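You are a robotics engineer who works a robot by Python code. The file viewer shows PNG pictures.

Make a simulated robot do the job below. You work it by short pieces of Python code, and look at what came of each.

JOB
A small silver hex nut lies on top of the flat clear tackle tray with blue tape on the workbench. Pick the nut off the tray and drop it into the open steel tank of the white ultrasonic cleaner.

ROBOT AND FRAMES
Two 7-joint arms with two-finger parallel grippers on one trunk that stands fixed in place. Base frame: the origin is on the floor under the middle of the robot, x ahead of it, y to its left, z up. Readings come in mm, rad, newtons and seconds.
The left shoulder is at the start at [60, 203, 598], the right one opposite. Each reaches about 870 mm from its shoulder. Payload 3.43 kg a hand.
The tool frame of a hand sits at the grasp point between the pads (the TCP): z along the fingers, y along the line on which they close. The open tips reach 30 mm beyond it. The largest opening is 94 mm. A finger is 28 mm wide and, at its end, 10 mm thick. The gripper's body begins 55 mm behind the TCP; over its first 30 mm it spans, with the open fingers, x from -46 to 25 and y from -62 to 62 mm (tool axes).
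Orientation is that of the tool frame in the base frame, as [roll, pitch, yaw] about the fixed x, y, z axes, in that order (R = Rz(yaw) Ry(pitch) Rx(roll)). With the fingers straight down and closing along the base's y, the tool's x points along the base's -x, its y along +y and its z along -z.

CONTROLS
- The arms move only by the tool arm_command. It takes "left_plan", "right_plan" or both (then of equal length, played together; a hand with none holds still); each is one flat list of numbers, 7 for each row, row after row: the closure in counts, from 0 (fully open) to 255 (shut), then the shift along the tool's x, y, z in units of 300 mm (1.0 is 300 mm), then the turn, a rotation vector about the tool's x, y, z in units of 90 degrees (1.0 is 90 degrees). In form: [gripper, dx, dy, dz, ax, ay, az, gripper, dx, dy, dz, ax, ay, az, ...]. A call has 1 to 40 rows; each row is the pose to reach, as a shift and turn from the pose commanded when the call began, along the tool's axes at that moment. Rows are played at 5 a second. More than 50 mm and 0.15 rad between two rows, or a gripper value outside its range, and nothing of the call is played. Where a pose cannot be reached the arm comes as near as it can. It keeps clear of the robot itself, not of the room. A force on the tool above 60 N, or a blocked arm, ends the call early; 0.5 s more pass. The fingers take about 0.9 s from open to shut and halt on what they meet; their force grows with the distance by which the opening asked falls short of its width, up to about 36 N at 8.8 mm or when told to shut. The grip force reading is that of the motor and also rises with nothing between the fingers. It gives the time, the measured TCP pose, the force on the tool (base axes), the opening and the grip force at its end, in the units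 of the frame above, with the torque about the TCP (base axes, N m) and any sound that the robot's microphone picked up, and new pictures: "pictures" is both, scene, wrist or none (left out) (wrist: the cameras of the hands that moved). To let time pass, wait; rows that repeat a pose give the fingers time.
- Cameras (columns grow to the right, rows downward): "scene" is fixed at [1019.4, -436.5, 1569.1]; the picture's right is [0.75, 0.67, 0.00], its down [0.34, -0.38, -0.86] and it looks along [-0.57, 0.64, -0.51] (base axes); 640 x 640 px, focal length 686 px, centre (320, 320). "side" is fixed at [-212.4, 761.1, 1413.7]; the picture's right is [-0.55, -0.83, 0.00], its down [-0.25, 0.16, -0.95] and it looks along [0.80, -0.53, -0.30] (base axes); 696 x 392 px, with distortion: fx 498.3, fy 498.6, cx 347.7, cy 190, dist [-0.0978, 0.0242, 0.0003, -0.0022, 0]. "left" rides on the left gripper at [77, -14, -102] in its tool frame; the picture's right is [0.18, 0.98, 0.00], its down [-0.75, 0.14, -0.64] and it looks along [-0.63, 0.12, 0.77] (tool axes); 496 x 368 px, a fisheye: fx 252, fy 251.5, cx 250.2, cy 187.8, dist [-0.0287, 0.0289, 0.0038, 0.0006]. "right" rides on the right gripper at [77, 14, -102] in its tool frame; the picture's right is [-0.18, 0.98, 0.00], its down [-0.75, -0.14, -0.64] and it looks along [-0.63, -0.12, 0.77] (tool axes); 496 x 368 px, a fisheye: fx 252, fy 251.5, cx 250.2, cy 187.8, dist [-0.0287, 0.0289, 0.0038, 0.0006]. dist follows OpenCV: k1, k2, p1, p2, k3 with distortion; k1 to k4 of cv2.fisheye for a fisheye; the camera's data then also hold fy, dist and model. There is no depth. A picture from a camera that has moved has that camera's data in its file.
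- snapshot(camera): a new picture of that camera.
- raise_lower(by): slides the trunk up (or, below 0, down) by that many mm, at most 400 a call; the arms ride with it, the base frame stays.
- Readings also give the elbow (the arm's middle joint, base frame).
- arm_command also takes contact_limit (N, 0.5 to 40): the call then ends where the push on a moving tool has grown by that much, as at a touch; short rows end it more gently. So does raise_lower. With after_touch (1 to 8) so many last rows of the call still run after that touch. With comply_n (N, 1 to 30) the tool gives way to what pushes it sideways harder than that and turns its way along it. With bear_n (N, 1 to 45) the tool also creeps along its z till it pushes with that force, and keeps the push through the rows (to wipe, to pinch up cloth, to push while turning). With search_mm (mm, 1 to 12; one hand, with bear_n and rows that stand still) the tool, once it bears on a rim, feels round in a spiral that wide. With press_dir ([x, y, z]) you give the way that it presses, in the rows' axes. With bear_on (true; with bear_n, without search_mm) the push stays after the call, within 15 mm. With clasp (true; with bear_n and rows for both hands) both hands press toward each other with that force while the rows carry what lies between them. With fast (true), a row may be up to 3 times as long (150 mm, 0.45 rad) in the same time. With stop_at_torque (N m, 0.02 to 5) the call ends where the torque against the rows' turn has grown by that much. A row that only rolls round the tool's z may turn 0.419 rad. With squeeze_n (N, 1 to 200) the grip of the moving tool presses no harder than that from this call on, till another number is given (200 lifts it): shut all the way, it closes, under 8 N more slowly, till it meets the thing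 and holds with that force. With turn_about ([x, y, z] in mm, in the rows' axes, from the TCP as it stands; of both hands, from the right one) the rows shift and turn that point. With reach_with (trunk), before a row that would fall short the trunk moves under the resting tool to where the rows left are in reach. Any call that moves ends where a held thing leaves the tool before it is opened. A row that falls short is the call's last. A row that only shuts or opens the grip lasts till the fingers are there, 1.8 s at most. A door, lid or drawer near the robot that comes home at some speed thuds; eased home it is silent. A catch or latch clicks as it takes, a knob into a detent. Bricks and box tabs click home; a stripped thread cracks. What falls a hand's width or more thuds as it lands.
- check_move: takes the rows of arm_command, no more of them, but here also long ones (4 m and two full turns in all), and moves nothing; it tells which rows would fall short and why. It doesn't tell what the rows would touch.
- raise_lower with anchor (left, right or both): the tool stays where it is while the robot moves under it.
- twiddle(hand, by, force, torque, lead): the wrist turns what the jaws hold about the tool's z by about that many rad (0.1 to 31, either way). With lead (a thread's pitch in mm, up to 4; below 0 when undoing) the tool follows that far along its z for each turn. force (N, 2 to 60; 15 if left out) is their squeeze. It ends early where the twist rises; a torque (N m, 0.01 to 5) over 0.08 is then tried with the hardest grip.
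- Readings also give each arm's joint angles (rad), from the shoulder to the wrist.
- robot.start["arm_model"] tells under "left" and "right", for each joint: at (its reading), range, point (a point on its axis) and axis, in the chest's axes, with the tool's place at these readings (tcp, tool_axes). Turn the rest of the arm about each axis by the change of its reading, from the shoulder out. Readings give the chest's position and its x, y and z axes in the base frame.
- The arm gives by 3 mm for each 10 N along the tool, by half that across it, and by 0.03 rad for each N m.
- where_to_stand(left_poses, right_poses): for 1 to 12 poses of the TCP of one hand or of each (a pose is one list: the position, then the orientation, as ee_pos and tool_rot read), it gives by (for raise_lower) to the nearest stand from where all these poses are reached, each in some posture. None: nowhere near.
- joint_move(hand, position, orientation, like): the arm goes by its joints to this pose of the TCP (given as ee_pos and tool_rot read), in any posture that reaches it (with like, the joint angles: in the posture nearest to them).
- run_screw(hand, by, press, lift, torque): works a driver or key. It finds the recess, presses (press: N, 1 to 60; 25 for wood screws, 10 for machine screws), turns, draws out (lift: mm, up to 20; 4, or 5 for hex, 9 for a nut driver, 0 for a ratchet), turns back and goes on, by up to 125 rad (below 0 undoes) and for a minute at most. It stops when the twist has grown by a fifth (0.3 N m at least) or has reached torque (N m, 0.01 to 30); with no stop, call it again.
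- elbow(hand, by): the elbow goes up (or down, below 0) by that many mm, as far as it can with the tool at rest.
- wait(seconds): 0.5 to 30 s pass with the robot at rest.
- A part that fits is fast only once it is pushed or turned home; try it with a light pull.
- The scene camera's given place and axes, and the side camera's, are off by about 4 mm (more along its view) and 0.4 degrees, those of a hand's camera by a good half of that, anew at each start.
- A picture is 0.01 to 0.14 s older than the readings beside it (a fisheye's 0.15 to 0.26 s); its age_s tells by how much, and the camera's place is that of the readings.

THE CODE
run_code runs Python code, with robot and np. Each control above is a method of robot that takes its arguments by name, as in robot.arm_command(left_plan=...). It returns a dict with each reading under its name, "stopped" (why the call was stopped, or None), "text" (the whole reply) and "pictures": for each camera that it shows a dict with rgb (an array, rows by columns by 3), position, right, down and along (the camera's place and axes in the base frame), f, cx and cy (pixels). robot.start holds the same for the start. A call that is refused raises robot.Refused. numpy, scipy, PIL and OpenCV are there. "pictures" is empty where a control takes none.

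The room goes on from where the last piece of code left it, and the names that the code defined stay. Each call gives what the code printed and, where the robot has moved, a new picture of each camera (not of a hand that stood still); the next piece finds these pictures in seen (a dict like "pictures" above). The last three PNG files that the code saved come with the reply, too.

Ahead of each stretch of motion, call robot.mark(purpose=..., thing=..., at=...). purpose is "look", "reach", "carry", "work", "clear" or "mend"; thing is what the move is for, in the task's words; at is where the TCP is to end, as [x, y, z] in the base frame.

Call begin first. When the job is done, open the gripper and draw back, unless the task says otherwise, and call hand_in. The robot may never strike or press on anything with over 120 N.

Request:
begin()

```text
The code runs in /workdir/runs/start0.
t: 0.0
left_ee_pos: [425.2, 202.9, 886.1]
left_tool_rot: [-3.141, 0.0, 3.14]
left_wrist_force: [0.3, 0.2, -0.4]
left_wrist_torque: [0.01, 0.01, -0.02]
left_width: 93.9
left_grip_force: 0.0
left_joint angles: [-0.674, 0.236, -0.333, 1.012, -0.281, 2.011, 0.237]
left_elbow: [158.0, 256.8, 926.1]
right_ee_pos: [423.9, -203.2, 856.3]
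right_tool_rot: [3.141, -0.002, -3.141]
right_wrist_force: [0.1, 0.3, 0.6]
right_wrist_torque: [0.0, 0.04, 0.02]
right_width: 94.0
right_grip_force: 0.0
right_joint angles: [-0.386, 0.175, 0.037, 1.173, -0.347, 1.922, 0.323]
right_elbow: [152.6, -282.5, 921.1]
trunk travel left (down, up): [-153.0, 97.0]
chest position: [2.3, -0.9, 597.5]
chest axes: [[1.0, 0.0, -0.002], [0.0, 1.0, 0.0], [0.002, 0.0, 1.0]]
at 0 s; pictures: scene, right, left, side
```

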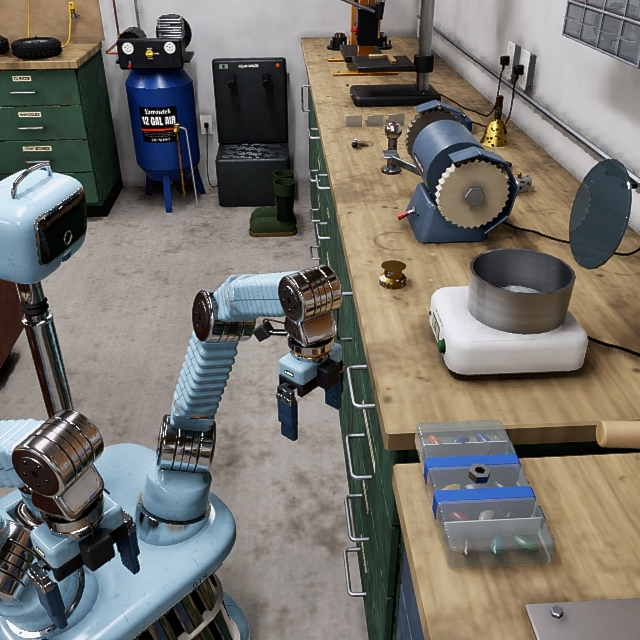

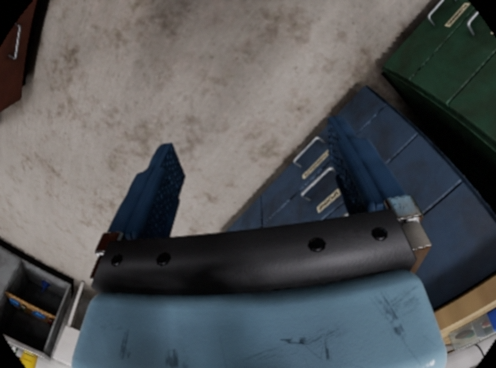

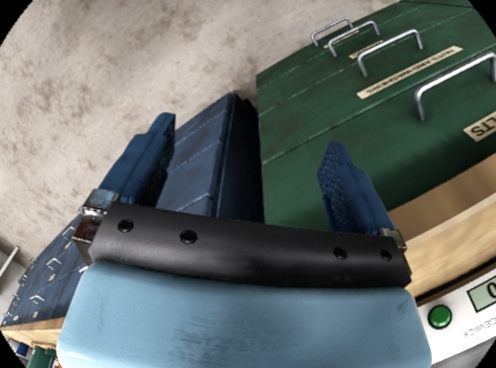

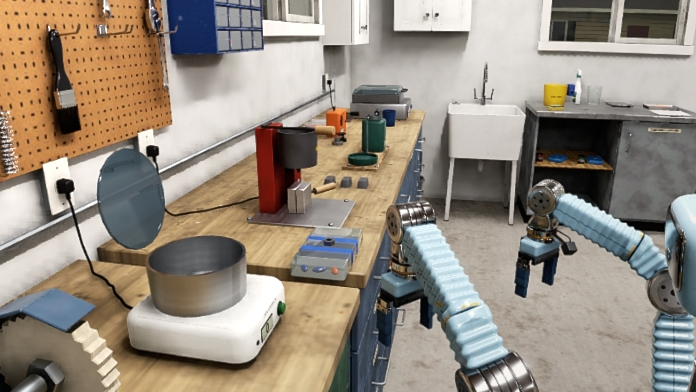

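```python
import cv2, json
from PIL import Image
S=robot.start
print(S.keys())
for k,v in S['pictures'].items():
    print(k,{a:(b if a!='rgb' else b.shape) for a,b in v.items()})
print(S['arm_model'])
def crop(p,x0,y0,x1,y1,s,name):
    im=Image.fromarray(p['rgb'][y0:y1,x0:x1]).resize(((x1-x0)*s,(y1-y0)*s),Image.BICUBIC); im.save(name)
crop(S['pictures']['scene'],400,400,580,580,5,'a.png')
crop(S['pictures']['side'],280,210,380,295,9,'b.png')
crop(S['pictures']['scene'],410,140,640,400,4,'c.png')
```

```text
dict_keys(['stopped', 'text', 't', 'left_ee_pos', 'left_tool_rot', 'left_wrist_force', 'left_wrist_torque', 'left_width', 'left_grip_force', 'left_joint angles', 'left_elbow', 'right_ee_pos', 'right_tool_rot', 'right_wrist_force', 'right_wrist_torque', 'right_width', 'right_grip_force', 'right_joint angles', 'right_elbow', 'trunk travel left (down, up)', 'chest position', 'chest axes', 'pictures', 'arm_model'])
scene {'position': array([1019.4, -436.5, 1569.1]), 'right': array([0.7466, 0.6653, 0.    ]), 'down': array([ 0.3419, -0.3836, -0.8579]), 'along': array([-0.5708,  0.6405, -0.5138]), 'f': 686.2, 'cx': 320.0, 'cy': 320.0, 'age_s': 0.046, 'rgb': (640, 640, 3)}
right {'position': array([ 349.5, -187.2,  959. ]), 'right': array([1.839e-01, 9.829e-01, 6.000e-04]), 'down': array([ 0.7548, -0.1416,  0.6405]), 'along': array([ 0.6297, -0.1174, -0.7679]), 'f': 252.0, 'cx': 250.2, 'cy': 187.8, 'fy': 251.5, 'dist': array([-0.0287,  0.0289,  0.0038,  0.0006]), 'model': 'fisheye', 'age_s': 0.225, 'rgb': (368, 496, 3)}
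left {'position': array([345.7, 188.6, 985.8]), 'right': array([-1.849e-01,  9.828e-01, -7.000e-04]), 'down': array([0.7526, 0.142 , 0.643 ]), 'along': array([ 0.6321,  0.1184, -0.7658]), 'f': 252.0, 'cx': 250.2, 'cy': 187.8, 'fy': 251.5, 'dist': array([-0.0287,  0.0289,  0.0038,  0.0006]), 'model': 'fisheye', 'age_s': 0.228, 'rgb': (368, 496, 3)}
side {'position': array([-212.4,  761.1, 1413.7]), 'right': array([-0.5535, -0.8329,  0.    ]), 'down': array([-0.2474,  0.1644, -0.9549]), 'along': array([ 0.7953, -0.5285, -0.2971]), 'f': 498.3, 'cx': 347.7, 'cy': 190.0, 'fy': 498.6, 'dist': array([-0.0978,  0.0242,  0.0003, -0.0022,  0.    ]), 'model': 'radial', 'age_s': 0.036, 'rgb': (392, 696, 3)}
{'left': {'at': [-0.673, 0.2351, -0.33301, 1.01247, -0.28047, 2.01027, 0.23702], 'range': [[-2.25147, 2.25147], [-1.46608, 2.05949], [-2.56563, 2.56563], [0.03491, 2.56563], [-2.86234, 2.86234], [-2.00713, 2.00713], [-3.00197, 3.00197]], 'point': [[59.1, 147.3, -150.9], [58.8, 202.8, 1.2], [77.4, 223.1, 100.4], [154.4, 256.9, 328.4], [231.1, 248.7, 403.6], [420.3, 202.9, 496.0], [420.5, 202.9, 426.0]], 'axis': [[-0.0018, 0.3429, 0.9394], [0.6238, 0.7346, -0.267], [-0.1803, -0.1971, -0.9637], [0.341, 0.9064, -0.2492], [-0.878, 0.2124, -0.4289], [0.2347, 0.9721, 0.0009], [-0.0039, 0.0, 1.0]], 'slides': [False, False, False, False, False, False, False], 'tcp': [421.1, 202.9, 291.0], 'tool_axes': [[-1.0, -0.0002, -0.0039], [-0.0002, 1.0, 0.0], [0.0039, 0.0, -1.0]]}, 'right': {'at': [-0.38607, 0.17418, 0.03648, 1.17269, -0.3468, 1.92231, 0.32271], 'range': [[-2.25147, 2.25147], [-1.46608, 2.05949], [-2.56563, 2.56563], [0.03491, 2.56563], [-2.86234, 2.86234], [-2.00713, 2.00713], [-3.00197, 3.00197]], 'point': [[59.1, -147.3, -150.9], [58.8, -202.8, 1.2], [75.2, -231.2, 98.8], [146.1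, -281.6, 325.7], [228.8, -266.9, 393.1], [420.4, -202.8, 467.8], [420.6, -202.8, 397.8]], 'axis': [[0.0018, 0.3429, -0.9394], [-0.3772, 0.8703, 0.3169], [0.1586, -0.2764, 0.9479], [-0.4102, 0.8548, 0.3179], [0.8894, 0.2978, 0.3469], [-0.3172, 0.9484, -0.0009], [0.003, 0.0001, -1.0]], 'slides': [False, False, False, False, False, False, False], 'tcp': [421.0, -202.8, 262.8], 'tool_axes': [[-1.0, 0.0, -0.003], [0.0, 1.0, 0.0001], [0.003, 0.0001, -1.0]]}}
at 0 s; pictures: a.png, b.png, c.png
```

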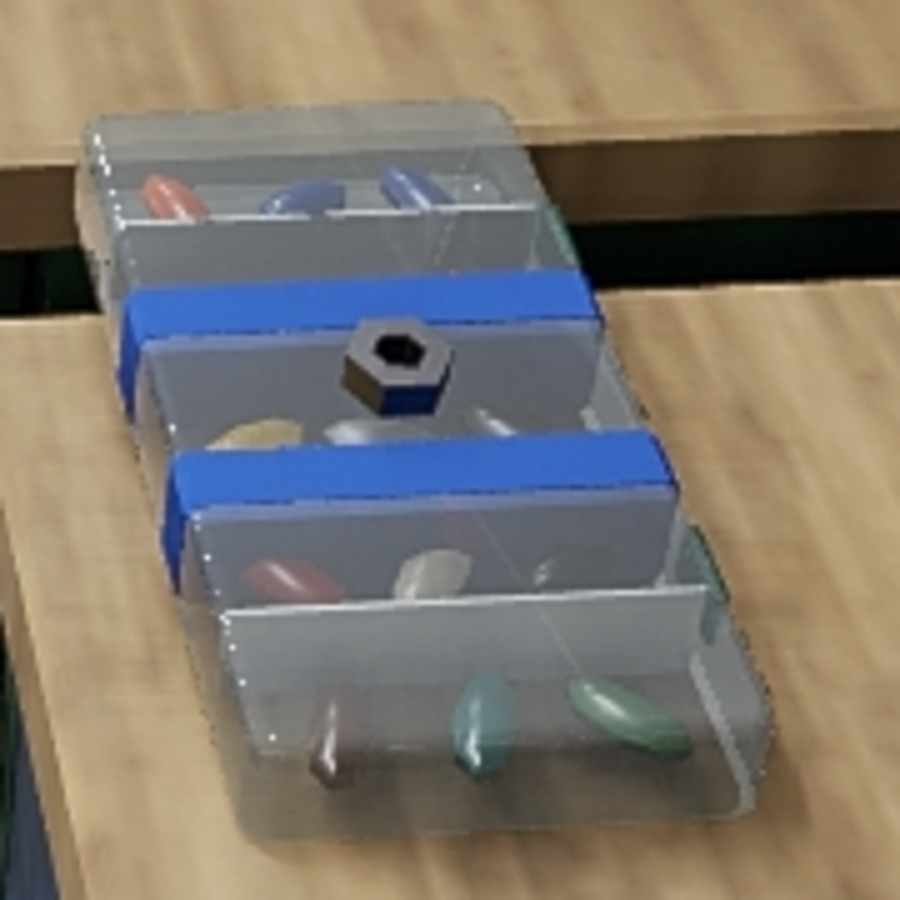

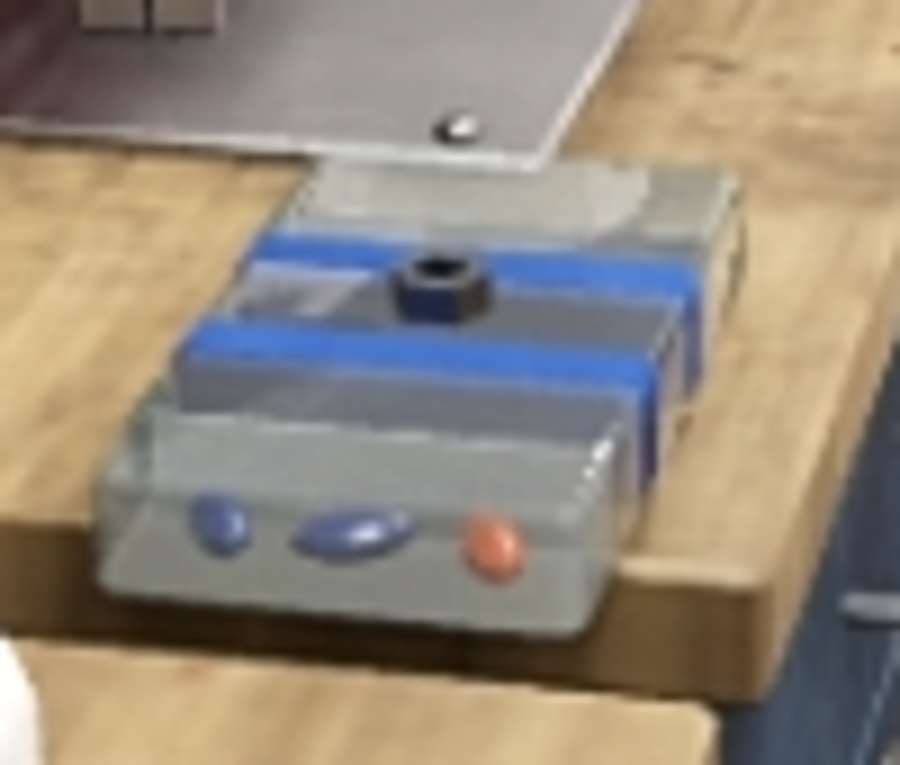

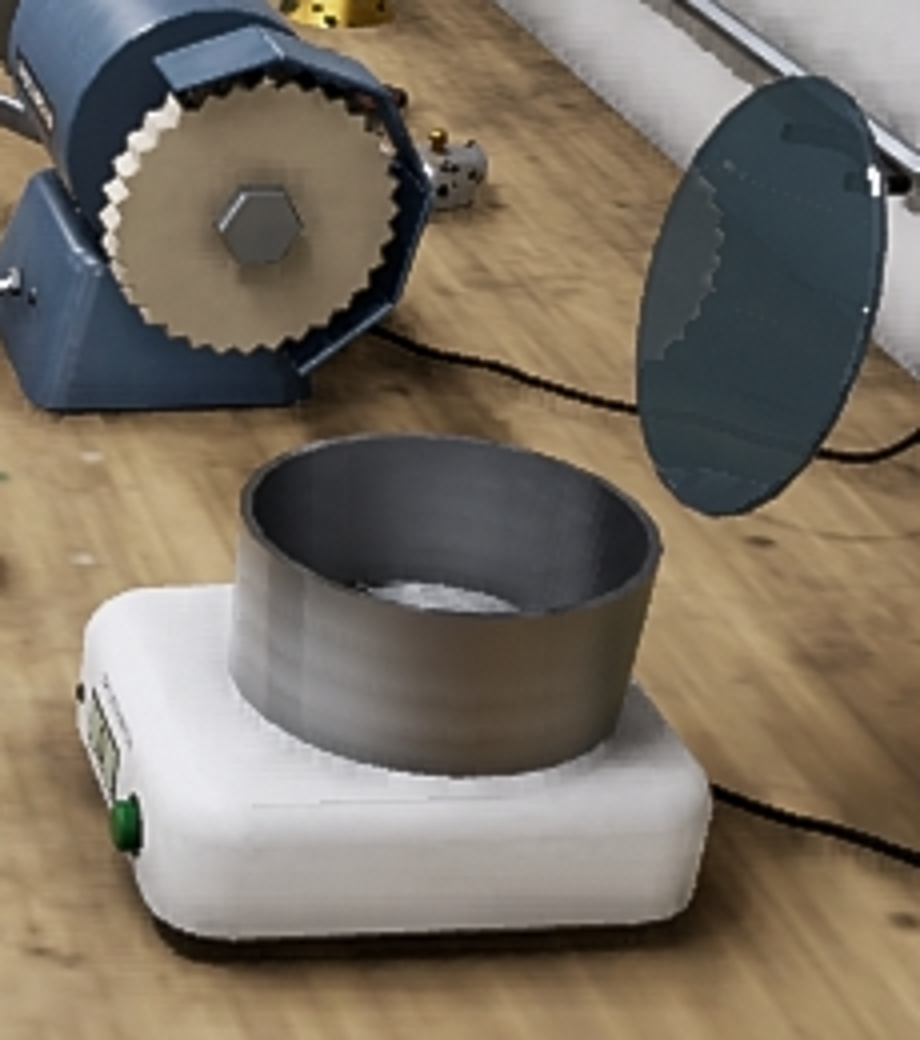

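```python
from scipy.spatial.transform import Rotation as Rot
from scipy.optimize import least_squares
np.set_printoptions(precision=2,suppress=True)
def Kof(p): return np.array([[p['f'],0,p['cx']],[0,p.get('fy',p['f']),p['cy']],[0,0,1.]])
def Rof(p): return np.stack([p['right'],p['down'],p['along']],1)
def ray(p,u,v):
    K=Kof(p); pt=np.array([[[u,v]]],float)
    if p.get('model')=='fisheye': n=cv2.fisheye.undistortPoints(pt,K,np.array(p['dist'],float))[0,0]
    elif 'dist' in p: n=cv2.undistortPoints(pt,K,np.array(p['dist'],float))[0,0]
    else: n=[(u-p['cx'])/p['f'],(v-p['cy'])/p['f']]
    d=Rof(p)@np.array([n[0],n[1],1.]); return np.array(p['position'],float),d/np.linalg.norm(d)
def proj(p,X):
    X=np.atleast_2d(np.array(X,float)); c=(X-p['position'])@Rof(p); K=Kof(p)
    if p.get('model')=='fisheye': return cv2.fisheye.projectPoints(c[None],np.zeros(3),np.zeros(3),K,np.array(p['dist'],float))[0][0]
    return cv2.projectPoints(c,np.zeros(3),np.zeros(3),K,np.array(p.get('dist',np.zeros(5)),float))[0][:,0]
def tri(*rs):
    A=np.zeros((3,3));b=np.zeros(3)
    for o,d in rs:
        M=np.eye(3)-np.outer(d,d);A+=M;b+=M@o
    X=np.linalg.solve(A,b); return X,[round(float(np.linalg.norm(np.cross(X-o,d))),1) for o,d in rs]
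def onz(r,z): o,d=r; return o+d*(z-o[2])/d[2]
sc=S['pictures']['scene']; sd=S['pictures']['side']
A=lambda x,y:(400+x/5-.5,400+y/5-.5); B=lambda x,y:(280+x/9-.5,210+y/9-.5)
print('nut top',tri(ray(sc,*A(399,350)),ray(sd,*B(441,270))))
print('tape1 far left',tri(ray(sc,*A(128,290)),ray(sd,*B(645,388))))
print('tape1 far right',tri(ray(sc,*A(578,268)),ray(sd,*B(180,352))))
print('tape2 near left',tri(ray(sc,*A(190,508)),ray(sd,*B(695,262))))
print('tape2 near right',tri(ray(sc,*A(674,485)),ray(sd,*B(262,233))))
crop(sd,110,210,300,380,5,'b.png')
crop(sc,460,455,500,495,22,'a.png')
```

```text
nut top (array([732.07, 191.27, 948.06]), [2.5, 2.5])
tape1 far left (array([660.32, 174.6 , 936.66]), [2.7, 2.7])
tape1 far right (array([746.68, 262.45, 936.67]), [2.7, 2.7])
tape2 near left (array([717.71, 118.57, 937.97]), [1.9, 1.9])
tape2 near right (array([803.61, 205.58, 937.34]), [2.4, 2.4])
at 0 s; pictures: b.png, a.png
```

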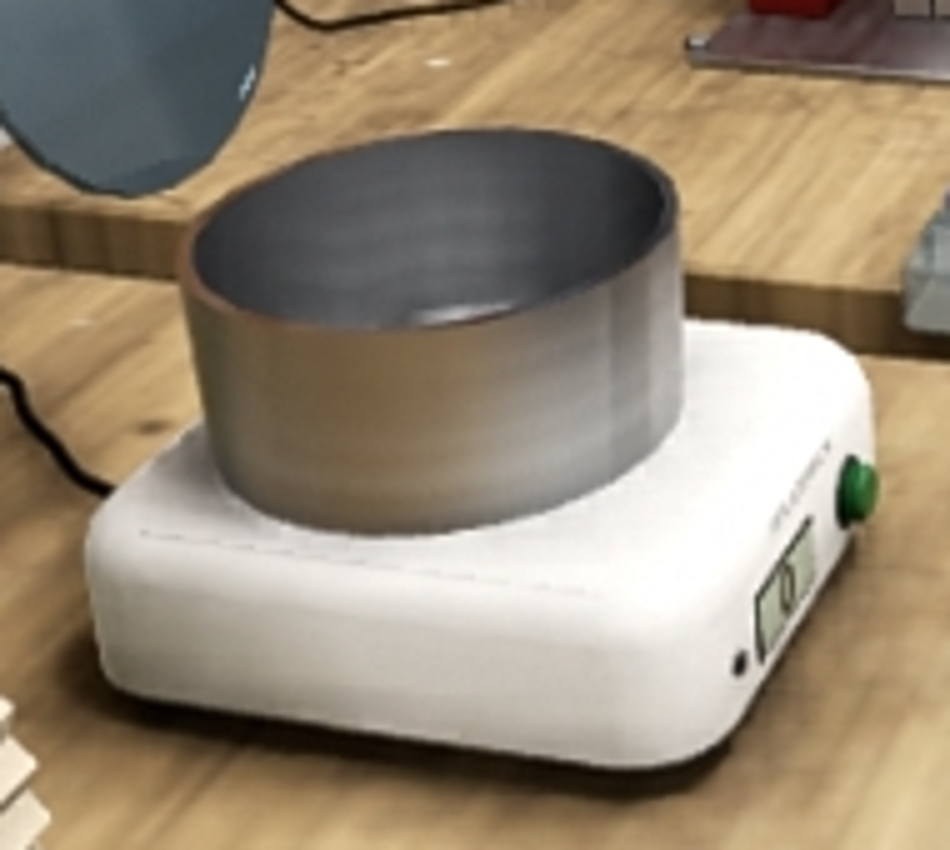

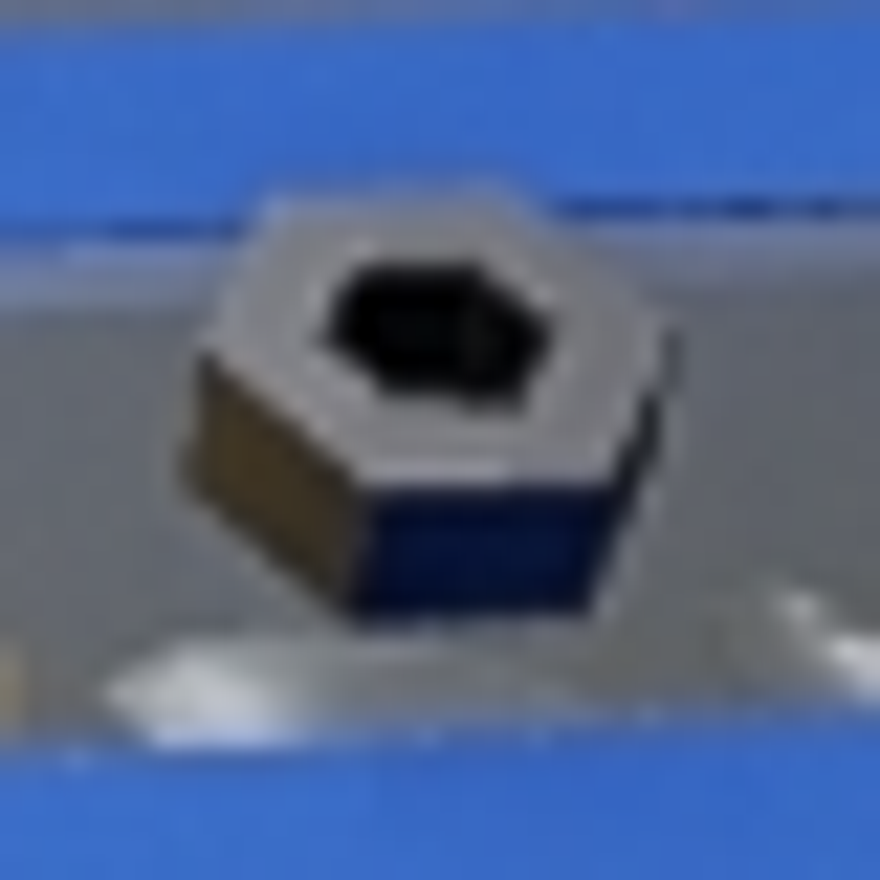

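```python
A2=lambda x,y:(460+x/22-.5,455+y/22-.5)
vs=np.array([onz(ray(sc,*A2(*q)),948) for q in [(200,345),(268,195),(505,182),(672,325),(612,478),(368,487)]])
c=vs.mean(0);print(vs,c)
for v in vs: print(np.linalg.norm(v-c),np.degrees(np.arctan2(*(v-c)[1::-1])))
for h in (10,11,12,13,14): print(h,(proj(sc,vs[5]-[0,0,h])[0]-[459.5,454.5])*22)
C=lambda x,y:(410+x/4-.5,140+y/4-.5); B2=lambda x,y:(110+x/5-.5,210+y/5-.5)
r1=[ray(sc,*C(*q)) for q in [(240,503),(300,449),(410,433),(540,452),(630,498),(661,548),(620,596),(510,619),(400,609),(290,566)]]
r2=[ray(sd,*B2(*q)) for q in [(180,258),(240,187),(350,146),(490,127),(610,142),(678,195),(630,268),(520,312),(380,333),(250,320)]]
f=lambda x:[np.linalg.norm(onz(r,x[2])[:2]-x[:2])-x[3] for r in r1+r2]
o=least_squares(f,[600,430,1000,80]);print(o.x,o.fun)
tank=o.x
r1=[ray(sc,*C(*q)) for q in [(232,680),(300,742),(380,769),(460,777),(540,768),(610,738)]]
r2=[ray(sd,*B2(*q)) for q in [(222,485),(300,526),(400,535),(500,522),(600,488),(680,425)]]
o=least_squares(f,[600,430,950,80]);print(o.x,o.fun)
print('lid bottom',tri(ray(sc,*C(722,517)),ray(sd,*B2(130,196))))
print('lid top',tri(ray(sc,*C(805,75)),ray(sd,126,149)))
print('button',tri(ray(sc,*C(122,826)),ray(sd,*B2(862,490))))
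print('bench corner',tri(ray(sc,392,464),ray(sd,*B(765,580))))
```

```text
[[723.44 183.76 948.  ]
 [719.77 197.49 948.  ]
 [729.7  207.83 948.  ]
 [743.26 203.66 948.  ]
 [747.08 190.09 948.  ]
 [736.89 180.03 948.  ]] [733.35 193.81 948.  ]
14.119709042243993 -134.6130925378078
14.076761860798717 164.84826978576152
14.491402602478272 104.61189513306113
13.966905295996973 44.85543952545103
14.217928361006763 -15.16429654165172
14.228923435352497 -75.61151249574529
10 [347.66 613.28]
11 [345.66 625.9 ]
12 [343.67 638.5 ]
13 [341.68 651.09]
14 [339.7  663.67]
[ 587.14  548.09 1054.4    84.8 ] [-2.61 -2.47  1.41  4.46  2.87  2.43  0.83  0.54 -0.08 -2.87 -3.7  -4.12
 -3.23  0.38  1.46  2.11  2.48  0.95  0.2  -1.05]
[644.53 518.76 941.06  83.83] [ 66.66  11.76 -24.93 -43.73 -25.95  17.72  14.37   6.47  -0.49  -5.99
  -8.9   -7.  ]
lid bottom (array([ 671.99,  630.95, 1052.55]), [0.9, 0.9])
lid top (array([ 666.49,  626.25, 1238.36]), [3.8, 3.8])
button (array([525.62, 417.81, 938.44]), [2.1, 2.1])
bench corner (array([612.83, 169.12, 900.1 ]), [1.8, 1.8])
at 0 s; pictures: none, as the robot has not moved
```

```python
rb=r1+r2
r1=[ray(sc,*C(*q)) for q in [(240,503),(300,449),(410,433),(540,452),(630,498),(661,548),(620,596),(510,619),(400,609),(290,566)]]
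r2=[ray(sd,*B2(*q)) for q in [(180,258),(240,187),(350,146),(490,127),(610,142),(678,195),(630,268),(520,312),(380,333),(250,320)]]
def fe(x):
    out=[]
    for rs,z in ((r1+r2,x[2]),(rb,x[6])):
        for r in rs:
            d=onz(r,z)[:2]-x[:2]; ca,sa=np.cos(x[5]),np.sin(x[5])
            out.append((np.hypot((d[0]*ca+d[1]*sa)/x[3],(-d[0]*sa+d[1]*ca)/x[4])-1)*80)
    return out
o=least_squares(fe,[587,548,1054,85,85,0.8,980]);print(o.x,o.fun)
tank=o.x
def Rdown(yaw_deg,tilt_deg=0):
    # heading yaw: -x_tool direction; tilt: fingers lean forward along heading
    return Rot.from_euler('z',yaw_deg,degrees=True)*Rot.from_euler('y',-tilt_deg,degrees=True)*Rot.from_matrix(np.diag([-1.,1,-1]))
for yaw in (-75,-45,-15,15,45,75,105):
  for tilt in (0,15,30,45):
    e=list(Rdown(yaw,tilt).as_euler('xyz'))
    res=[]
    for P in ([[733,193,969]],[[733,193,969],[733,193,1030]],[[587,548,1100]]):
        r=robot.where_to_stand(left_poses=[p+e for p in P]); res.append(r.get('by',r['text']))
    print(yaw,tilt,res)
print(r)
```

```text
[ 587.19  547.94 1054.41   84.63   84.9  1653.36  981.59] [-2.37 -2.33  1.36  4.37  2.94  2.42  0.7   0.32 -0.21 -2.68 -3.27 -3.73
 -3.11  0.11  1.17  2.    2.46  0.98  0.24 -0.89 -4.07 -0.5   0.5  -0.19
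 -0.86  1.47 -2.45 -0.73  0.24  0.75  1.58  2.08]
-75 0 [None, None, None]
-75 15 [None, None, None]
-75 30 [None, None, None]
-75 45 [None, None, None]
-45 0 [None, None, None]
-45 15 [None, None, None]
-45 30 [None, None, None]
-45 45 [None, None, None]
-15 0 [None, None, None]
-15 15 [None, None, None]
-15 30 [None, None, None]
-15 45 [None, None, None]
15 0 [None, None, None]
15 15 [None, None, None]
15 30 [None, None, None]
15 45 [None, None, None]
45 0 [None, None, None]
45 15 [None, None, None]
45 30 [None, None, None]
45 45 [None, None, None]
75 0 [None, None, None]
75 15 [None, None, None]
75 30 [None, None, None]
75 45 [None, None, None]
105 0 [None, None, None]
105 15 [None, None, None]
105 30 [None, None, None]
105 45 [None, None, None]
{'stopped': None, 'text': 'by: None', 'by': None, 'pictures': {}}
at 0 s; pictures: scene, side
```

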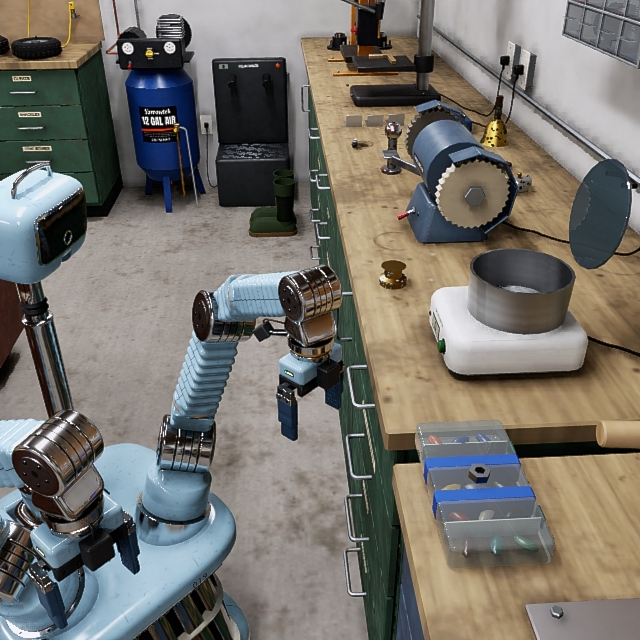

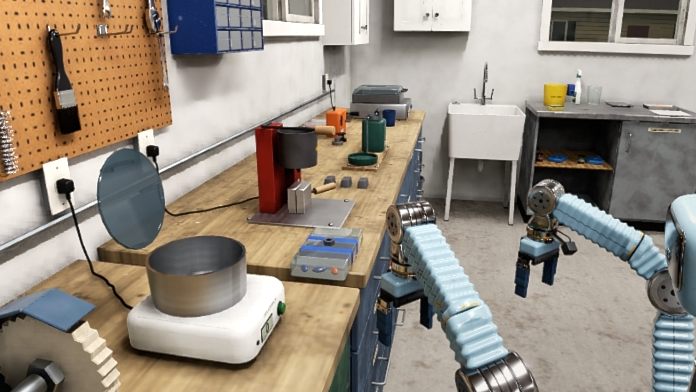

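```python
M=S['arm_model']['left']; q0=np.array(M['at']); rng=np.array(M['range']); PT=np.array(M['point']); AX=np.array(M['axis']); AX/=np.linalg.norm(AX,axis=1)[:,None]
chest0=np.array(S['chest position'])
def fk(q,dz=0):
    R=np.eye(3);t=np.zeros(3);pts=[]
    for i in range(7):
        pts.append(R@PT[i]+t)
        Ri=Rot.from_rotvec(AX[i]*(q[i]-q0[i])).as_matrix()
        t=R@(PT[i]-Ri@PT[i])+t; R=R@Ri
    off=chest0+[0,0,dz]
    return R@np.array(M['tcp'])+t+off,R@np.array(M['tool_axes']).T,np.array(pts)+off
def ik(p,R,dz,qi=None,tries=6):
    best=None;rs=np.random.RandomState(0)
    for k in range(tries):
        qs=np.clip((q0 if qi is None else qi)+(rs.randn(7)*.6 if k else 0),rng[:,0]+.02,rng[:,1]-.02)
        def f(q):
            P,Q,_=fk(q,dz); return np.r_[P-p,200*Rot.from_matrix(Q@R.as_matrix().T).as_rotvec(),.3*(q-qs)]
        o=least_squares(f,qs,bounds=(rng[:,0],rng[:,1]),max_nfev=60); e=np.linalg.norm(o.fun[:6])
        if best is None or e<best[0]: best=(e,o.x)
        if e<.5: break
    return best
for q4 in (0.035,.2,.3,.4,.5,.6,.8,1.0):
    q=q0.copy();q[3]=q4;_,_,p=fk(q);print(q4,np.linalg.norm(p[5]-p[1]))
sh=fk(q0,97)[2][1];print(sh)
for yaw in (-15,15,45):
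  for tilt in (35,40,45,50,55,60,70):
    R=Rdown(yaw,tilt); z=R.as_matrix()[:,2]
    p=np.array([733,193,946])-z*20
    r=robot.where_to_stand(left_poses=[list(p)+list(R.as_euler('xyz'))])
    print(yaw,tilt,p,round(np.linalg.norm(p-205*z-sh)),r['by'])
for yaw in (15,35,50):
  for tilt in (50,60,70,80,90):
    R=Rdown(yaw,tilt); z=R.as_matrix()[:,2]
    p=np.array([587,548,1075])-z*20
    r=robot.where_to_stand(left_poses=[list(p)+list(R.as_euler('xyz'))])
    print(yaw,tilt,p,round(np.linalg.norm(p-205*z-sh)),r['by'])
```

```text
0.035 661.2076876923844
0.2 664.0285882052517
0.3 663.5432623215141
0.4 661.402020927172
0.5 657.610241358442
0.6 652.1774467920184
0.8 636.4474898830664
1.0 614.3701576662323
[ 61.1 201.9 695.7]
-15 35 [721.92 195.97 962.38] 699 None
-15 40 [720.58 196.33 961.32] 680 None
-15 45 [719.34 196.66 960.14] 661 None
-15 50 [718.2  196.97 958.86] 642 None
-15 55 [717.18 197.24 957.47] 624 None
-15 60 [716.27 197.48 956.  ] 606 None
-15 70 [714.85 197.86 952.84] 573 None
15 35 [721.92 190.03 962.38] 700 None
15 40 [720.58 189.67 961.32] 681 None
15 45 [719.34 189.34 960.14] 662 None
15 50 [718.2  189.03 958.86] 644 None
15 55 [717.18 188.76 957.47] 625 None
15 60 [716.27 188.52 956.  ] 608 None
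15 70 [714.85 188.14 952.84] 574 None
45 35 [724.89 184.89 962.38] 732 None
45 40 [723.91 183.91 961.32] 718 None
45 45 [723.   183.   960.14] 704 None
45 50 [722.17 182.17 958.86] 690 None
45 55 [721.42 181.42 957.47] 676 None
45 60 [720.75 180.75 956.  ] 662 None
45 70 [719.71 179.71 952.84] 636 None
15 50 [ 572.2   544.03 1087.86] 703 None
15 60 [ 570.27  543.52 1085.  ] 666 None
15 70 [ 568.85  543.14 1081.84] 630 None
15 80 [ 567.97  542.9  1078.47] 596 None
15 90 [ 567.68  542.82 1075.  ] 567 None
35 50 [ 574.45  539.21 1087.86] 695 None
35 60 [ 572.81  538.07 1085.  ] 656 None
35 70 [ 571.6   537.22 1081.84] 619 None
35 80 [ 570.87  536.7  1078.47] 584 None
35 90 [ 570.62  536.53 1075.  ] 555 0.0
50 50 [ 577.15  536.26 1087.86] 702 None
50 60 [ 575.87  534.73 1085.  ] 664 None
50 70 [ 574.92  533.6  1081.84] 628 None
50 80 [ 574.34  532.91 1078.47] 594 None
50 90 [ 574.14  532.68 1075.  ] 565 None
at 0 s; pictures: scene, side
```

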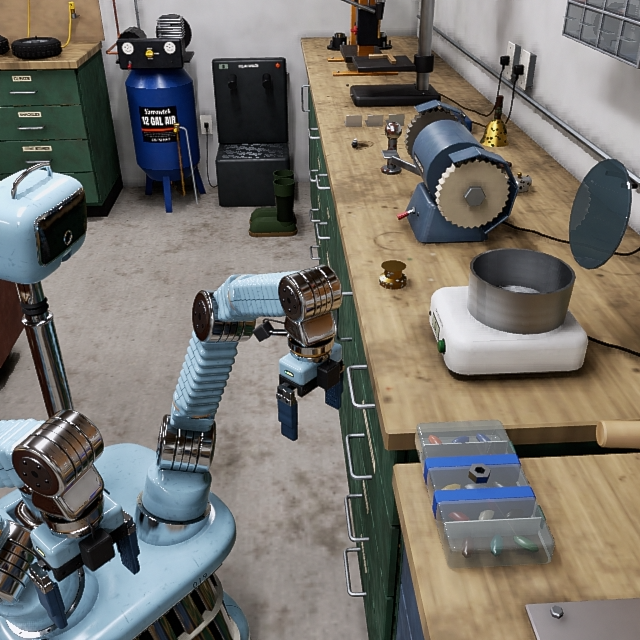

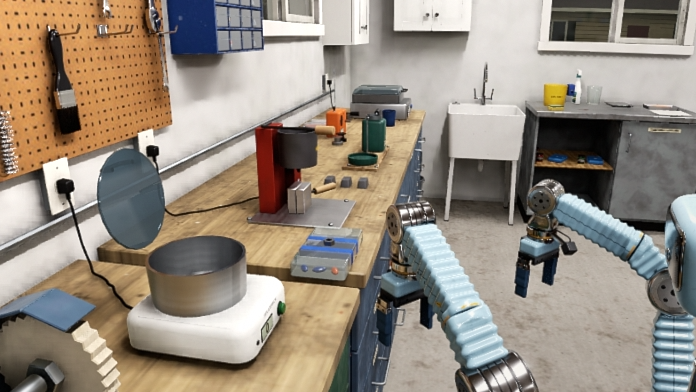

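```python
from scipy.spatial.transform import Slerp
def pose(r): return np.array(r['left_ee_pos'],float),Rot.from_euler('xyz',r['left_tool_rot'])
def rows(p0,R0,wps):
    out=[]
    for g,p,R in wps:
        out+= [float(g)]+list(R0.inv().apply(np.array(p)-p0)/300)+list((R0.inv()*R).as_rotvec()/(np.pi/2))
    return [float(x) for x in out]
p0,R0=pose(S)
for yaw,tilt in ((-15,45),(-15,50),(-15,55),(-15,60),(-15,70),(-15,80)):
    R=Rdown(yaw,tilt); z=R.as_matrix()[:,2]; p=np.array([733,193,946])-z*20
    print(yaw,tilt,robot.check_move(left_plan=rows(p0,R0,[(0,p,R)]))['text'])
    print('  ',ik(p,R,97))
for yaw,tilt in ((35,60),(35,65),(35,70),(35,80)):
    R=Rdown(yaw,tilt); z=R.as_matrix()[:,2]; p=np.array([587,548,1075])-z*20
    print(yaw,tilt,robot.check_move(left_plan=rows(p0,R0,[(0,p,R)]))['text'])
    print('  ',ik(p,R,97))
```

```text
-15 45 left hand would fall short: row 1 (row 1: joint 6 at its end (1 is at the shoulder); short by 174.0 mm and 0.471 rad; no clear posture reaches the last pose from here; with reach_with the robot looks for a place from which the rows are in reach)
   (np.float64(0.0021641527279954434), array([-0.25,  0.74, -0.16,  0.41, -0.09,  1.27, -0.24]))
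-15 50 left hand would fall short: row 1 (row 1: the arm is stretched; short by 149.0 mm and 0.436 rad; no clear posture reaches the last pose from here; it does with the tool turned by [-0.14, -0.506, 0.0] rad about the base axes; with reach_with the robot looks for a place from which the rows are in reach)
   (np.float64(0.0007065941914481239), array([-0.27,  0.58, -0.17,  0.73, -0.08,  1.01, -0.23]))
-15 55 left hand would fall short: row 1 (row 1: the arm is stretched; short by 88.0 mm and 0.279 rad; the last pose is in reach with the trunk moved by 50.0 mm; with reach_with the robot looks for a place from which the rows are in reach)
   (np.float64(0.0010704078000898368), array([-0.27,  0.5 , -0.16,  0.92, -0.07,  0.83, -0.24]))
-15 60 left hand would fall short: row 1 (row 1: the arm is stretched; short by 19.0 mm and 0.052 rad; the last pose is in reach with the trunk moved by 50.0 mm; with reach_with the robot looks for a place from which the rows are in reach)
   (np.float64(0.0013838027326645054), array([-0.26,  0.44, -0.14,  1.06, -0.06,  0.66, -0.26]))
-15 70 every row is in reach
   (np.float64(0.002191603405269145), array([-0.15,  0.36, -0.01,  1.28, -0.05,  0.35, -0.31]))
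-15 80 every row is in reach
   (np.float64(0.003387973753766116), array([ 0.12,  0.34,  0.32,  1.44, -0.35,  0.06, -0.1 ]))
35 60 left hand would fall short: row 1 (row 1: joint 6 at its end (1 is at the shoulder); short by 230.0 mm and 0.663 rad; no clear posture reaches the last pose from here; with reach_with the robot looks for a place from which the rows are in reach)
   (np.float64(0.0008700634088647532), array([-0.07,  0.37, -0.5 ,  0.52, -0.29,  1.11,  0.11]))
35 65 left hand would fall short: row 1 (row 1: the arm is stretched; short by 184.0 mm and 0.559 rad; no clear posture reaches the last pose from here; with reach_with the robot looks for a place from which the rows are in reach)
   (np.float64(0.0007115693359086458), array([-0.22,  0.25, -0.58,  0.79, -0.41,  0.89,  0.2 ]))
35 70 left hand would fall short: row 1 (row 1: the arm is stretched; short by 129.0 mm and 0.401 rad; the last pose is in reach with the trunk moved by 50.0 mm; with reach_with the robot looks for a place from which the rows are in reach)
   (np.float64(0.0011728566329745663), array([-0.31,  0.18, -0.62,  0.96, -0.55,  0.73,  0.31]))
35 80 every row is in reach
   (np.float64(0.002611066800098159), array([-0.41,  0.08, -0.66,  1.21, -0.97,  0.48,  0.67]))
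at 0 s; pictures: scene, side
```

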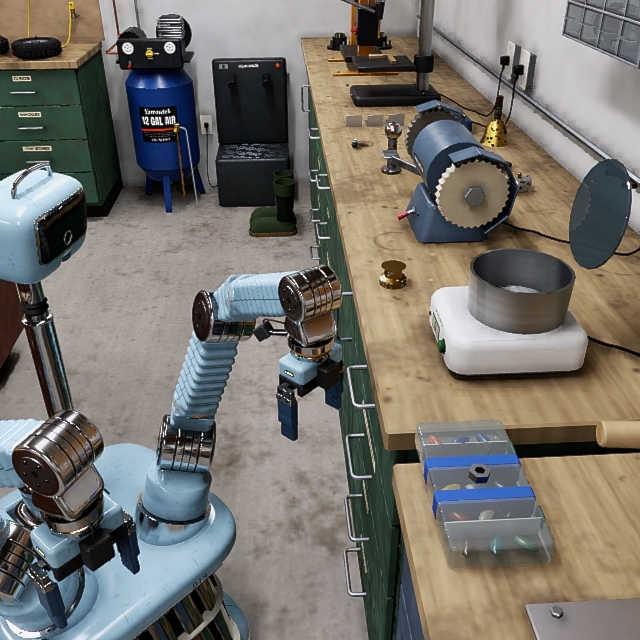

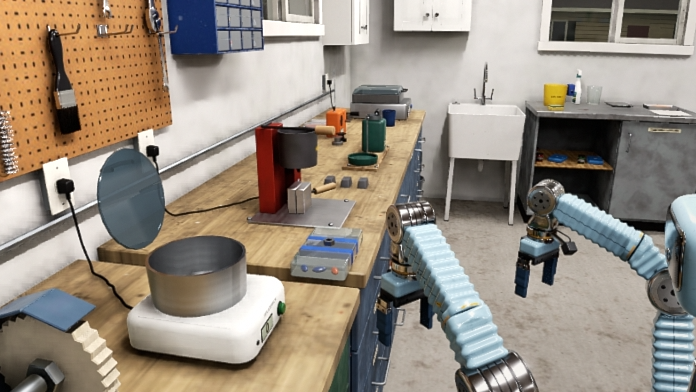

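```python
from PIL import ImageDraw
def cropm(p,x0,y0,x1,y1,s,name,pts=(),lines=(),gamma=1):
    a=(255*(p['rgb'][y0:y1,x0:x1]/255.)**gamma).astype(np.uint8)
    im=Image.fromarray(a).resize(((x1-x0)*s,(y1-y0)*s),Image.BICUBIC); d=ImageDraw.Draw(im)
    T=lambda X:[tuple(u) for u in (proj(p,X)+.5-[x0,y0])*s]
    if len(pts):
        for u,v in T(pts): d.ellipse([u-2,v-2,u+2,v+2],fill=(255,0,0))
    for L in lines: d.line(T(L),fill=(0,255,0))
    im.save(name)
def fingers(p,R,w,hw=14):
    return [p+R.apply([[hw,s*w/2,-30],[hw,s*w/2,30],[-hw,s*w/2,30],[-hw,s*w/2,-30]]) for s in (1,-1)]
pr,Rr=np.array(S['right_ee_pos']),Rot.from_euler('xyz',S['right_tool_rot'])
cropm(sc,235,300,365,450,7,'a.png',[p0+R0.apply([77,-14,-102])],fingers(p0,R0,94),.7)
cropm(sd,500,205,600,305,10,'b.png',[pr+Rr.apply([77,14,-102])],fingers(pr,Rr,94),.7)
cropm(S['pictures']['left'],70,80,430,280,3,'c.png',[p0],fingers(p0,R0,94),.6)
```

```text
at 0 s; pictures: a.png, b.png, c.png
```

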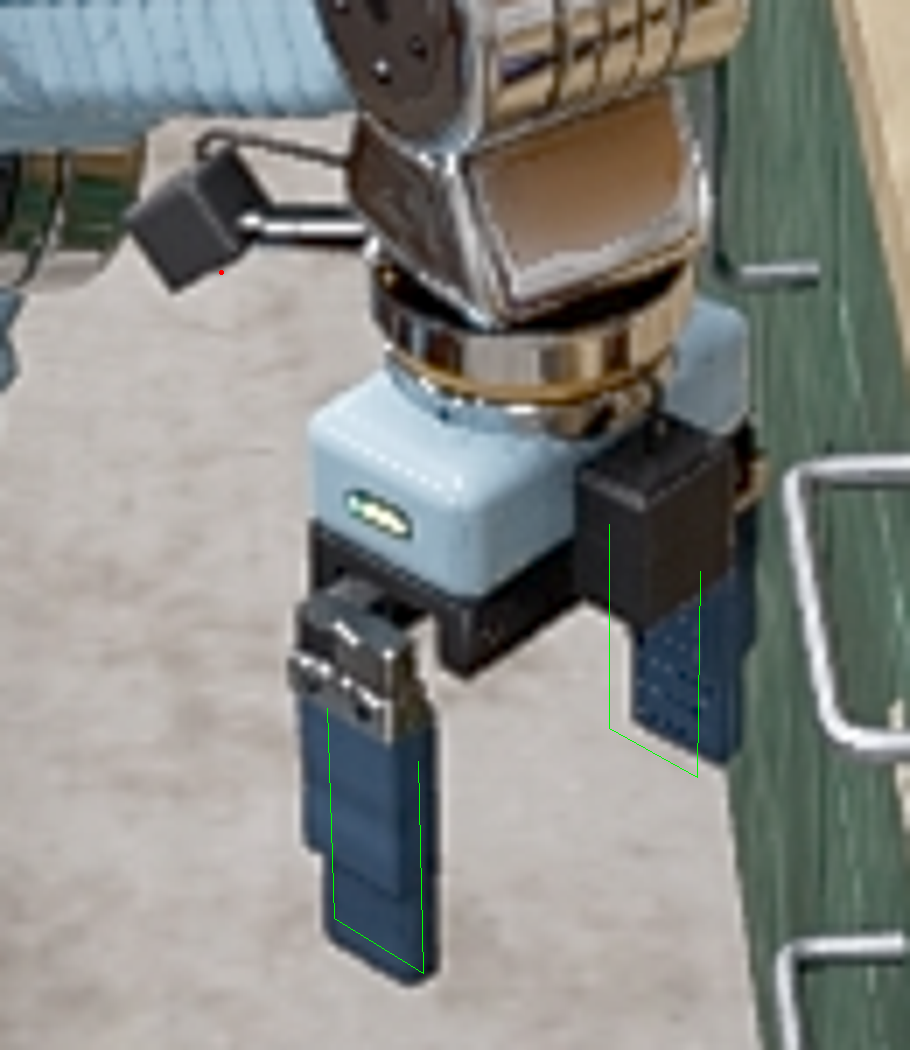

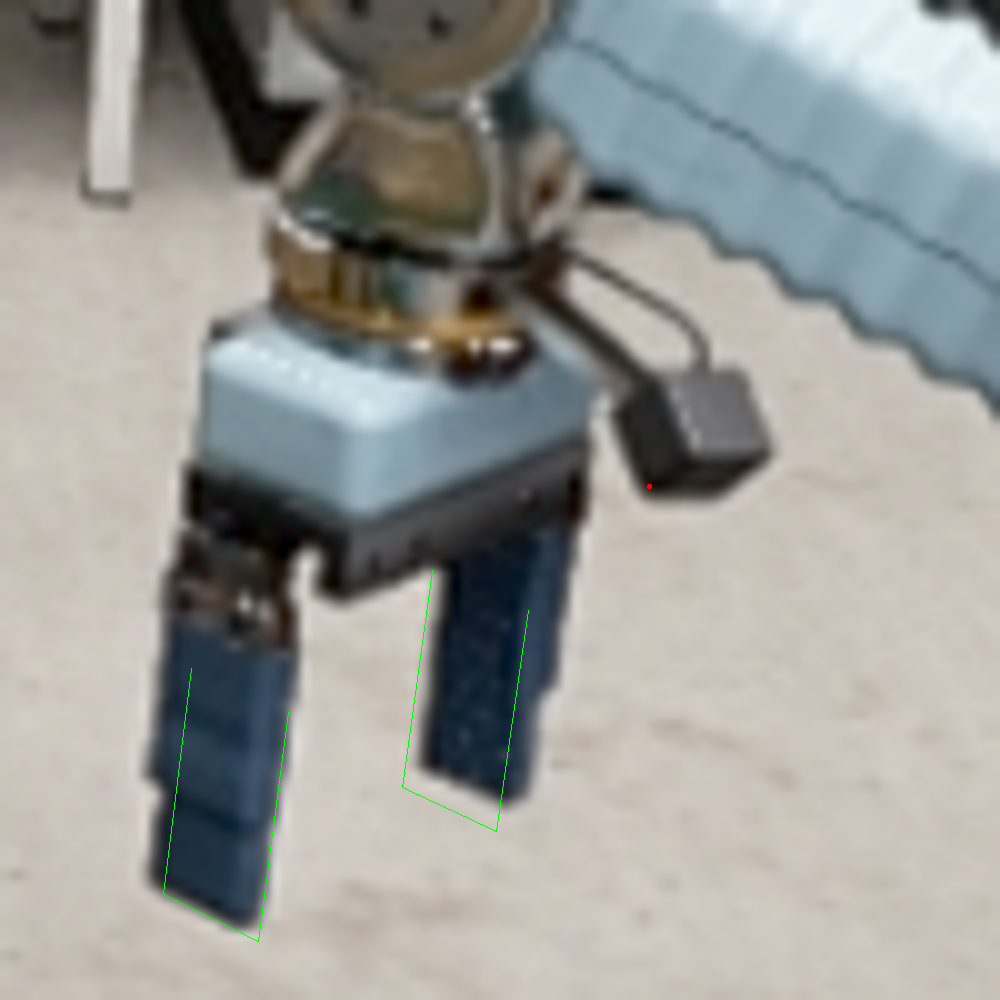

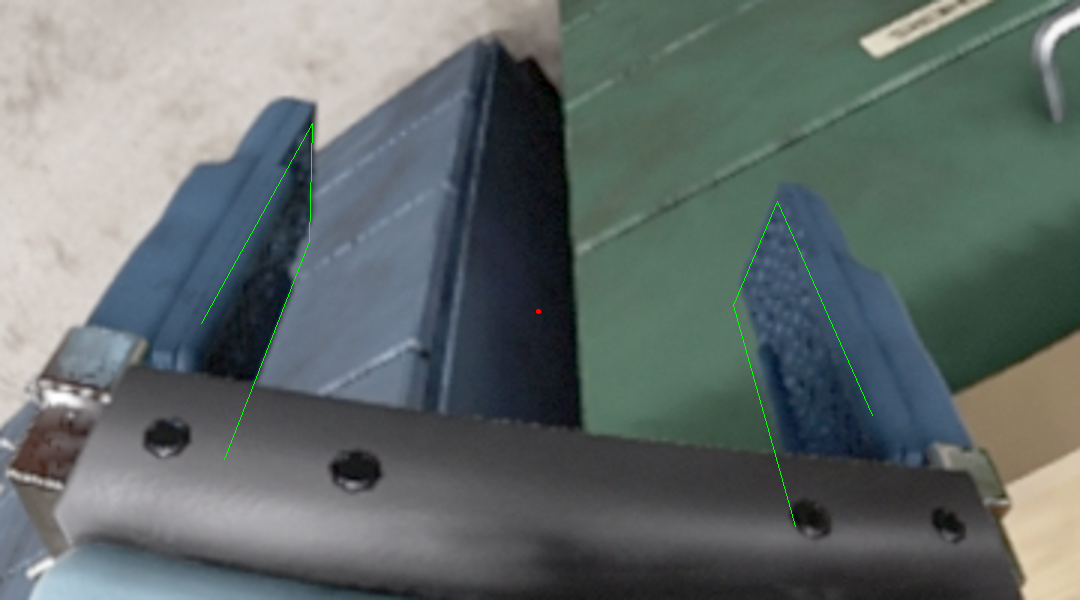

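```python
YAW,TILT=-15,52
Rg=Rdown(YAW,TILT); hd=np.array([np.cos(np.radians(YAW)),np.sin(np.radians(YAW)),0]); lat=np.array([-hd[1],hd[0],0])
CORN=np.array([14,0,30.])
nut=np.array([732.5,192,937.])
pre=nut-25*hd+[0,0,30]-Rg.apply(CORN); print(pre)
robot.mark(purpose="reach",thing="small silver hex nut",at=[float(x) for x in pre])
r=robot.raise_lower(by=95); print(r['text'])
pc,Rc=pose(r)
def ease(n): 
    t=np.arange(1,n+1)/n; return t*t*(3-2*t)
def seg(pa,Ra,pb,Rb,ga,gb,n,arc=0):
    sl=Slerp([0,1],Rot.concatenate([Ra,Rb]))
    return [(round(ga+(gb-ga)*s),pa+(pb-pa)*s+np.array([0,0,arc*np.sin(np.pi*s)]),sl(min(s,1))) for s in ease(n)]
w=seg(pc,Rc,pre,Rg,0,105,14,6)
print(robot.check_move(left_plan=rows(pc,Rc,w))['text'])
for g,p,R in w: print(p,(p+R.apply(CORN)),p+R.apply([77,-14,-102]))
gp=nut+2*hd+[0,0,2]-Rg.apply(CORN)
print(robot.check_move(left_plan=rows(pc,Rc,w+seg(pre,Rg,gp,Rg,105,105,4)))['text'])
```

```text
[693.84 202.36 996.5 ]
t: 1.7
left_ee_pos: [425.7, 201.9, 981.1]
left_tool_rot: [-3.141, 0.0, 3.14]
left_wrist_force: [0.3, -0.3, 0.5]
left_wrist_torque: [0.01, 0.01, 0.0]
left_width: 93.9
left_grip_force: 0.1
left_joint angles: [-0.681, 0.236, -0.342, 1.012, -0.278, 2.011, 0.236]
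left_elbow: [154.8, 256.2, 1018.8]
right_ee_pos: [424.5, -203.1, 951.7]
right_tool_rot: [3.141, -0.002, -3.141]
right_wrist_force: [0.0, -0.2, -0.8]
right_wrist_torque: [0.0, 0.02, -0.01]
right_width: 94.0
right_grip_force: 0.0
right_joint angles: [-0.377, 0.175, 0.047, 1.171, -0.347, 1.925, 0.325]
right_elbow: [149.9, -281.5, 1018.4]
trunk travel left (down, up): [-248.0, 2.0]
chest position: [0.4, 0.2, 692.0]
chest axes: [[1.0, 0.0, -0.002], [0.0, 1.0, 0.0001], [0.002, -0.0001, 1.0]]
every row is in reach
[429.61 201.91 981.6 ] [416.   201.91 951.42] [ 351.2   188.54 1082.61]
[440.55 201.93 982.99] [428.07 201.91 952.33] [ 358.36  189.83 1081.11]
[457.36 201.95 985.09] [446.63 201.88 953.78] [ 369.58  191.87 1078.48]
[478.86 201.99 987.65] [470.42 201.8  955.64] [ 384.38  194.53 1074.53]
[503.88 202.03 990.35] [498.15 201.65 957.74] [ 402.3   197.7  1069.04]
[531.24 202.08 992.83] [528.52 201.4  959.84] [ 422.79  201.24 1061.87]
[559.77 202.13 994.8 ] [560.2  201.06 961.72] [ 445.23  204.97 1053.12]
[588.31 202.18 996.11] [591.87 200.64 963.23] [ 468.82  208.7  1043.12]
[615.67 202.22 996.77] [622.2  200.16 964.38] [ 492.58  212.24 1032.51]
[640.68 202.27 996.95] [649.86 199.67 965.25] [ 515.29  215.43 1022.1 ]
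[662.18 202.3  996.86] [673.57 199.21 965.93] [ 535.58  218.1  1012.75]
[678.99 202.33 996.69] [692.06 198.83 966.47] [ 551.95  220.15 1005.28]
[689.93 202.35 996.55] [704.07 198.57 966.86] [ 562.85  221.45 1000.38]
[693.84 202.36 996.5 ] [708.35 198.47 967.  ] [566.79 221.91 998.62]
every row is in reach
at 2 s; pictures: scene, right, left, side
```

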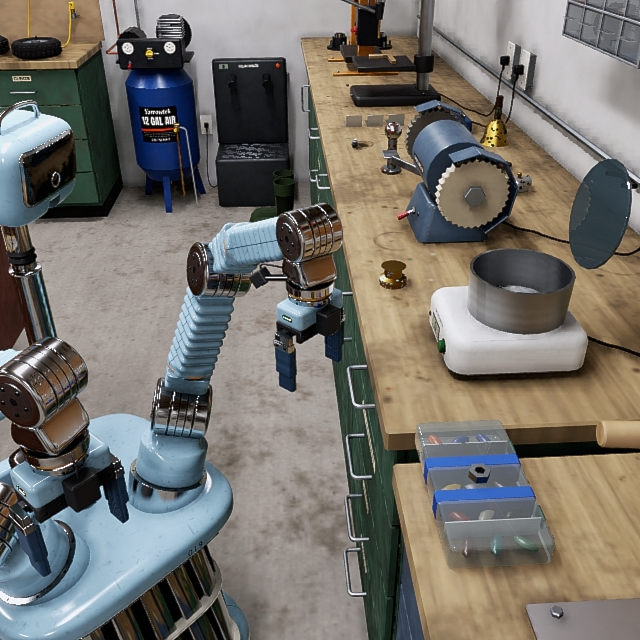

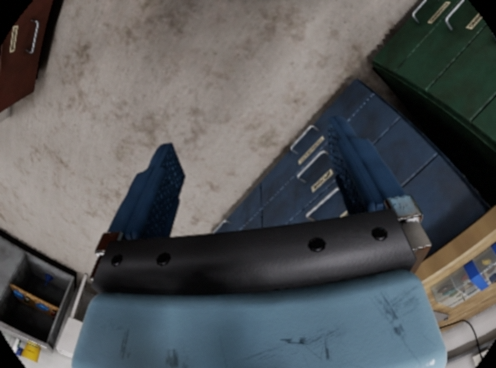

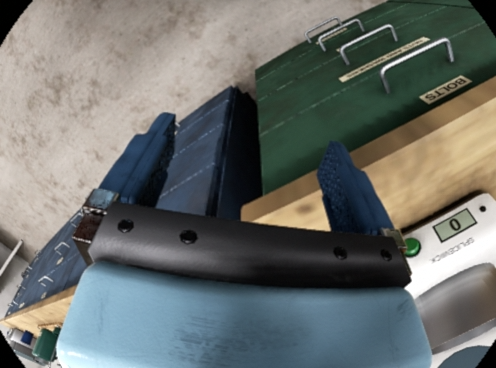

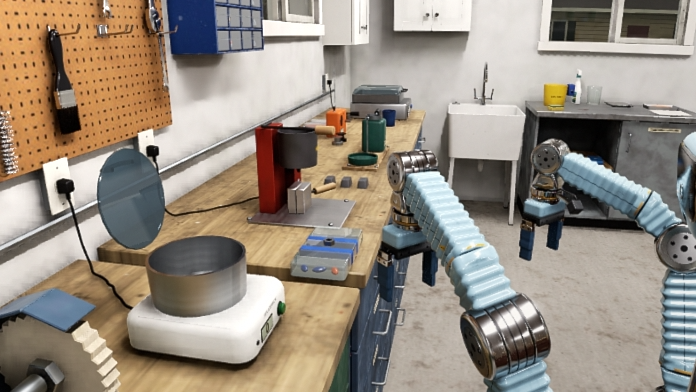

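```python
seen1=dict(seen); r1_=r
w=seg(pc,Rc,pre,Rg,0,105,14,8)
r=robot.arm_command(left_plan=rows(pc,Rc,w)); print(r['text'])
cmd=(pre,Rg)
P2={k:robot.snapshot(camera=k)['pictures'][k] for k in ('scene','side','left')}
p2,R2=pose(r); w2=r['left_width']
cropm(P2['scene'],400,380,520,500,8,'a.png',[nut+[0,0,11]],fingers(p2,R2,w2),.7)
cropm(P2['side'],280,190,380,290,9,'b.png',[nut+[0,0,11]],fingers(p2,R2,w2),.7)
cropm(P2['left'],120,40,380,260,4,'c.png',[nut+[0,0,11]],fingers(p2,R2,w2),.7)
```

```text
t: 5.6
left_ee_pos: [691.6, 203.6, 998.6]
left_tool_rot: [3.139, 0.907, 2.878]
left_wrist_force: [-0.3, -0.4, 0.9]
left_wrist_torque: [-0.03, -0.02, 0.0]
left_width: 55.6
left_grip_force: 0.0
left_joint angles: [-0.323, 0.511, -0.211, 0.726, -0.065, 1.058, -0.237]
left_elbow: [254.5, 250.3, 977.4]
right_ee_pos: [424.5, -202.9, 952.1]
right_tool_rot: [3.141, -0.002, -3.141]
right_wrist_force: [-0.5, 0.2, -0.4]
right_wrist_torque: [0.02, 0.0, 0.01]
right_width: 94.0
right_grip_force: 0.0
right_joint angles: [-0.379, 0.173, 0.047, 1.171, -0.349, 1.925, 0.325]
right_elbow: [149.9, -281.5, 1018.4]
left joints allow a turn about the tool's z of: [2.967, -3.491]
trunk travel left (down, up): [-248.0, 2.0]
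chest position: [0.7, 0.2, 692.0]
chest axes: [[1.0, 0.0, -0.0024], [0.0, 1.0, 0.0], [0.0024, 0.0, 1.0]]
at 6 s; pictures: scene, left, side, a.png, b.png, c.png
```

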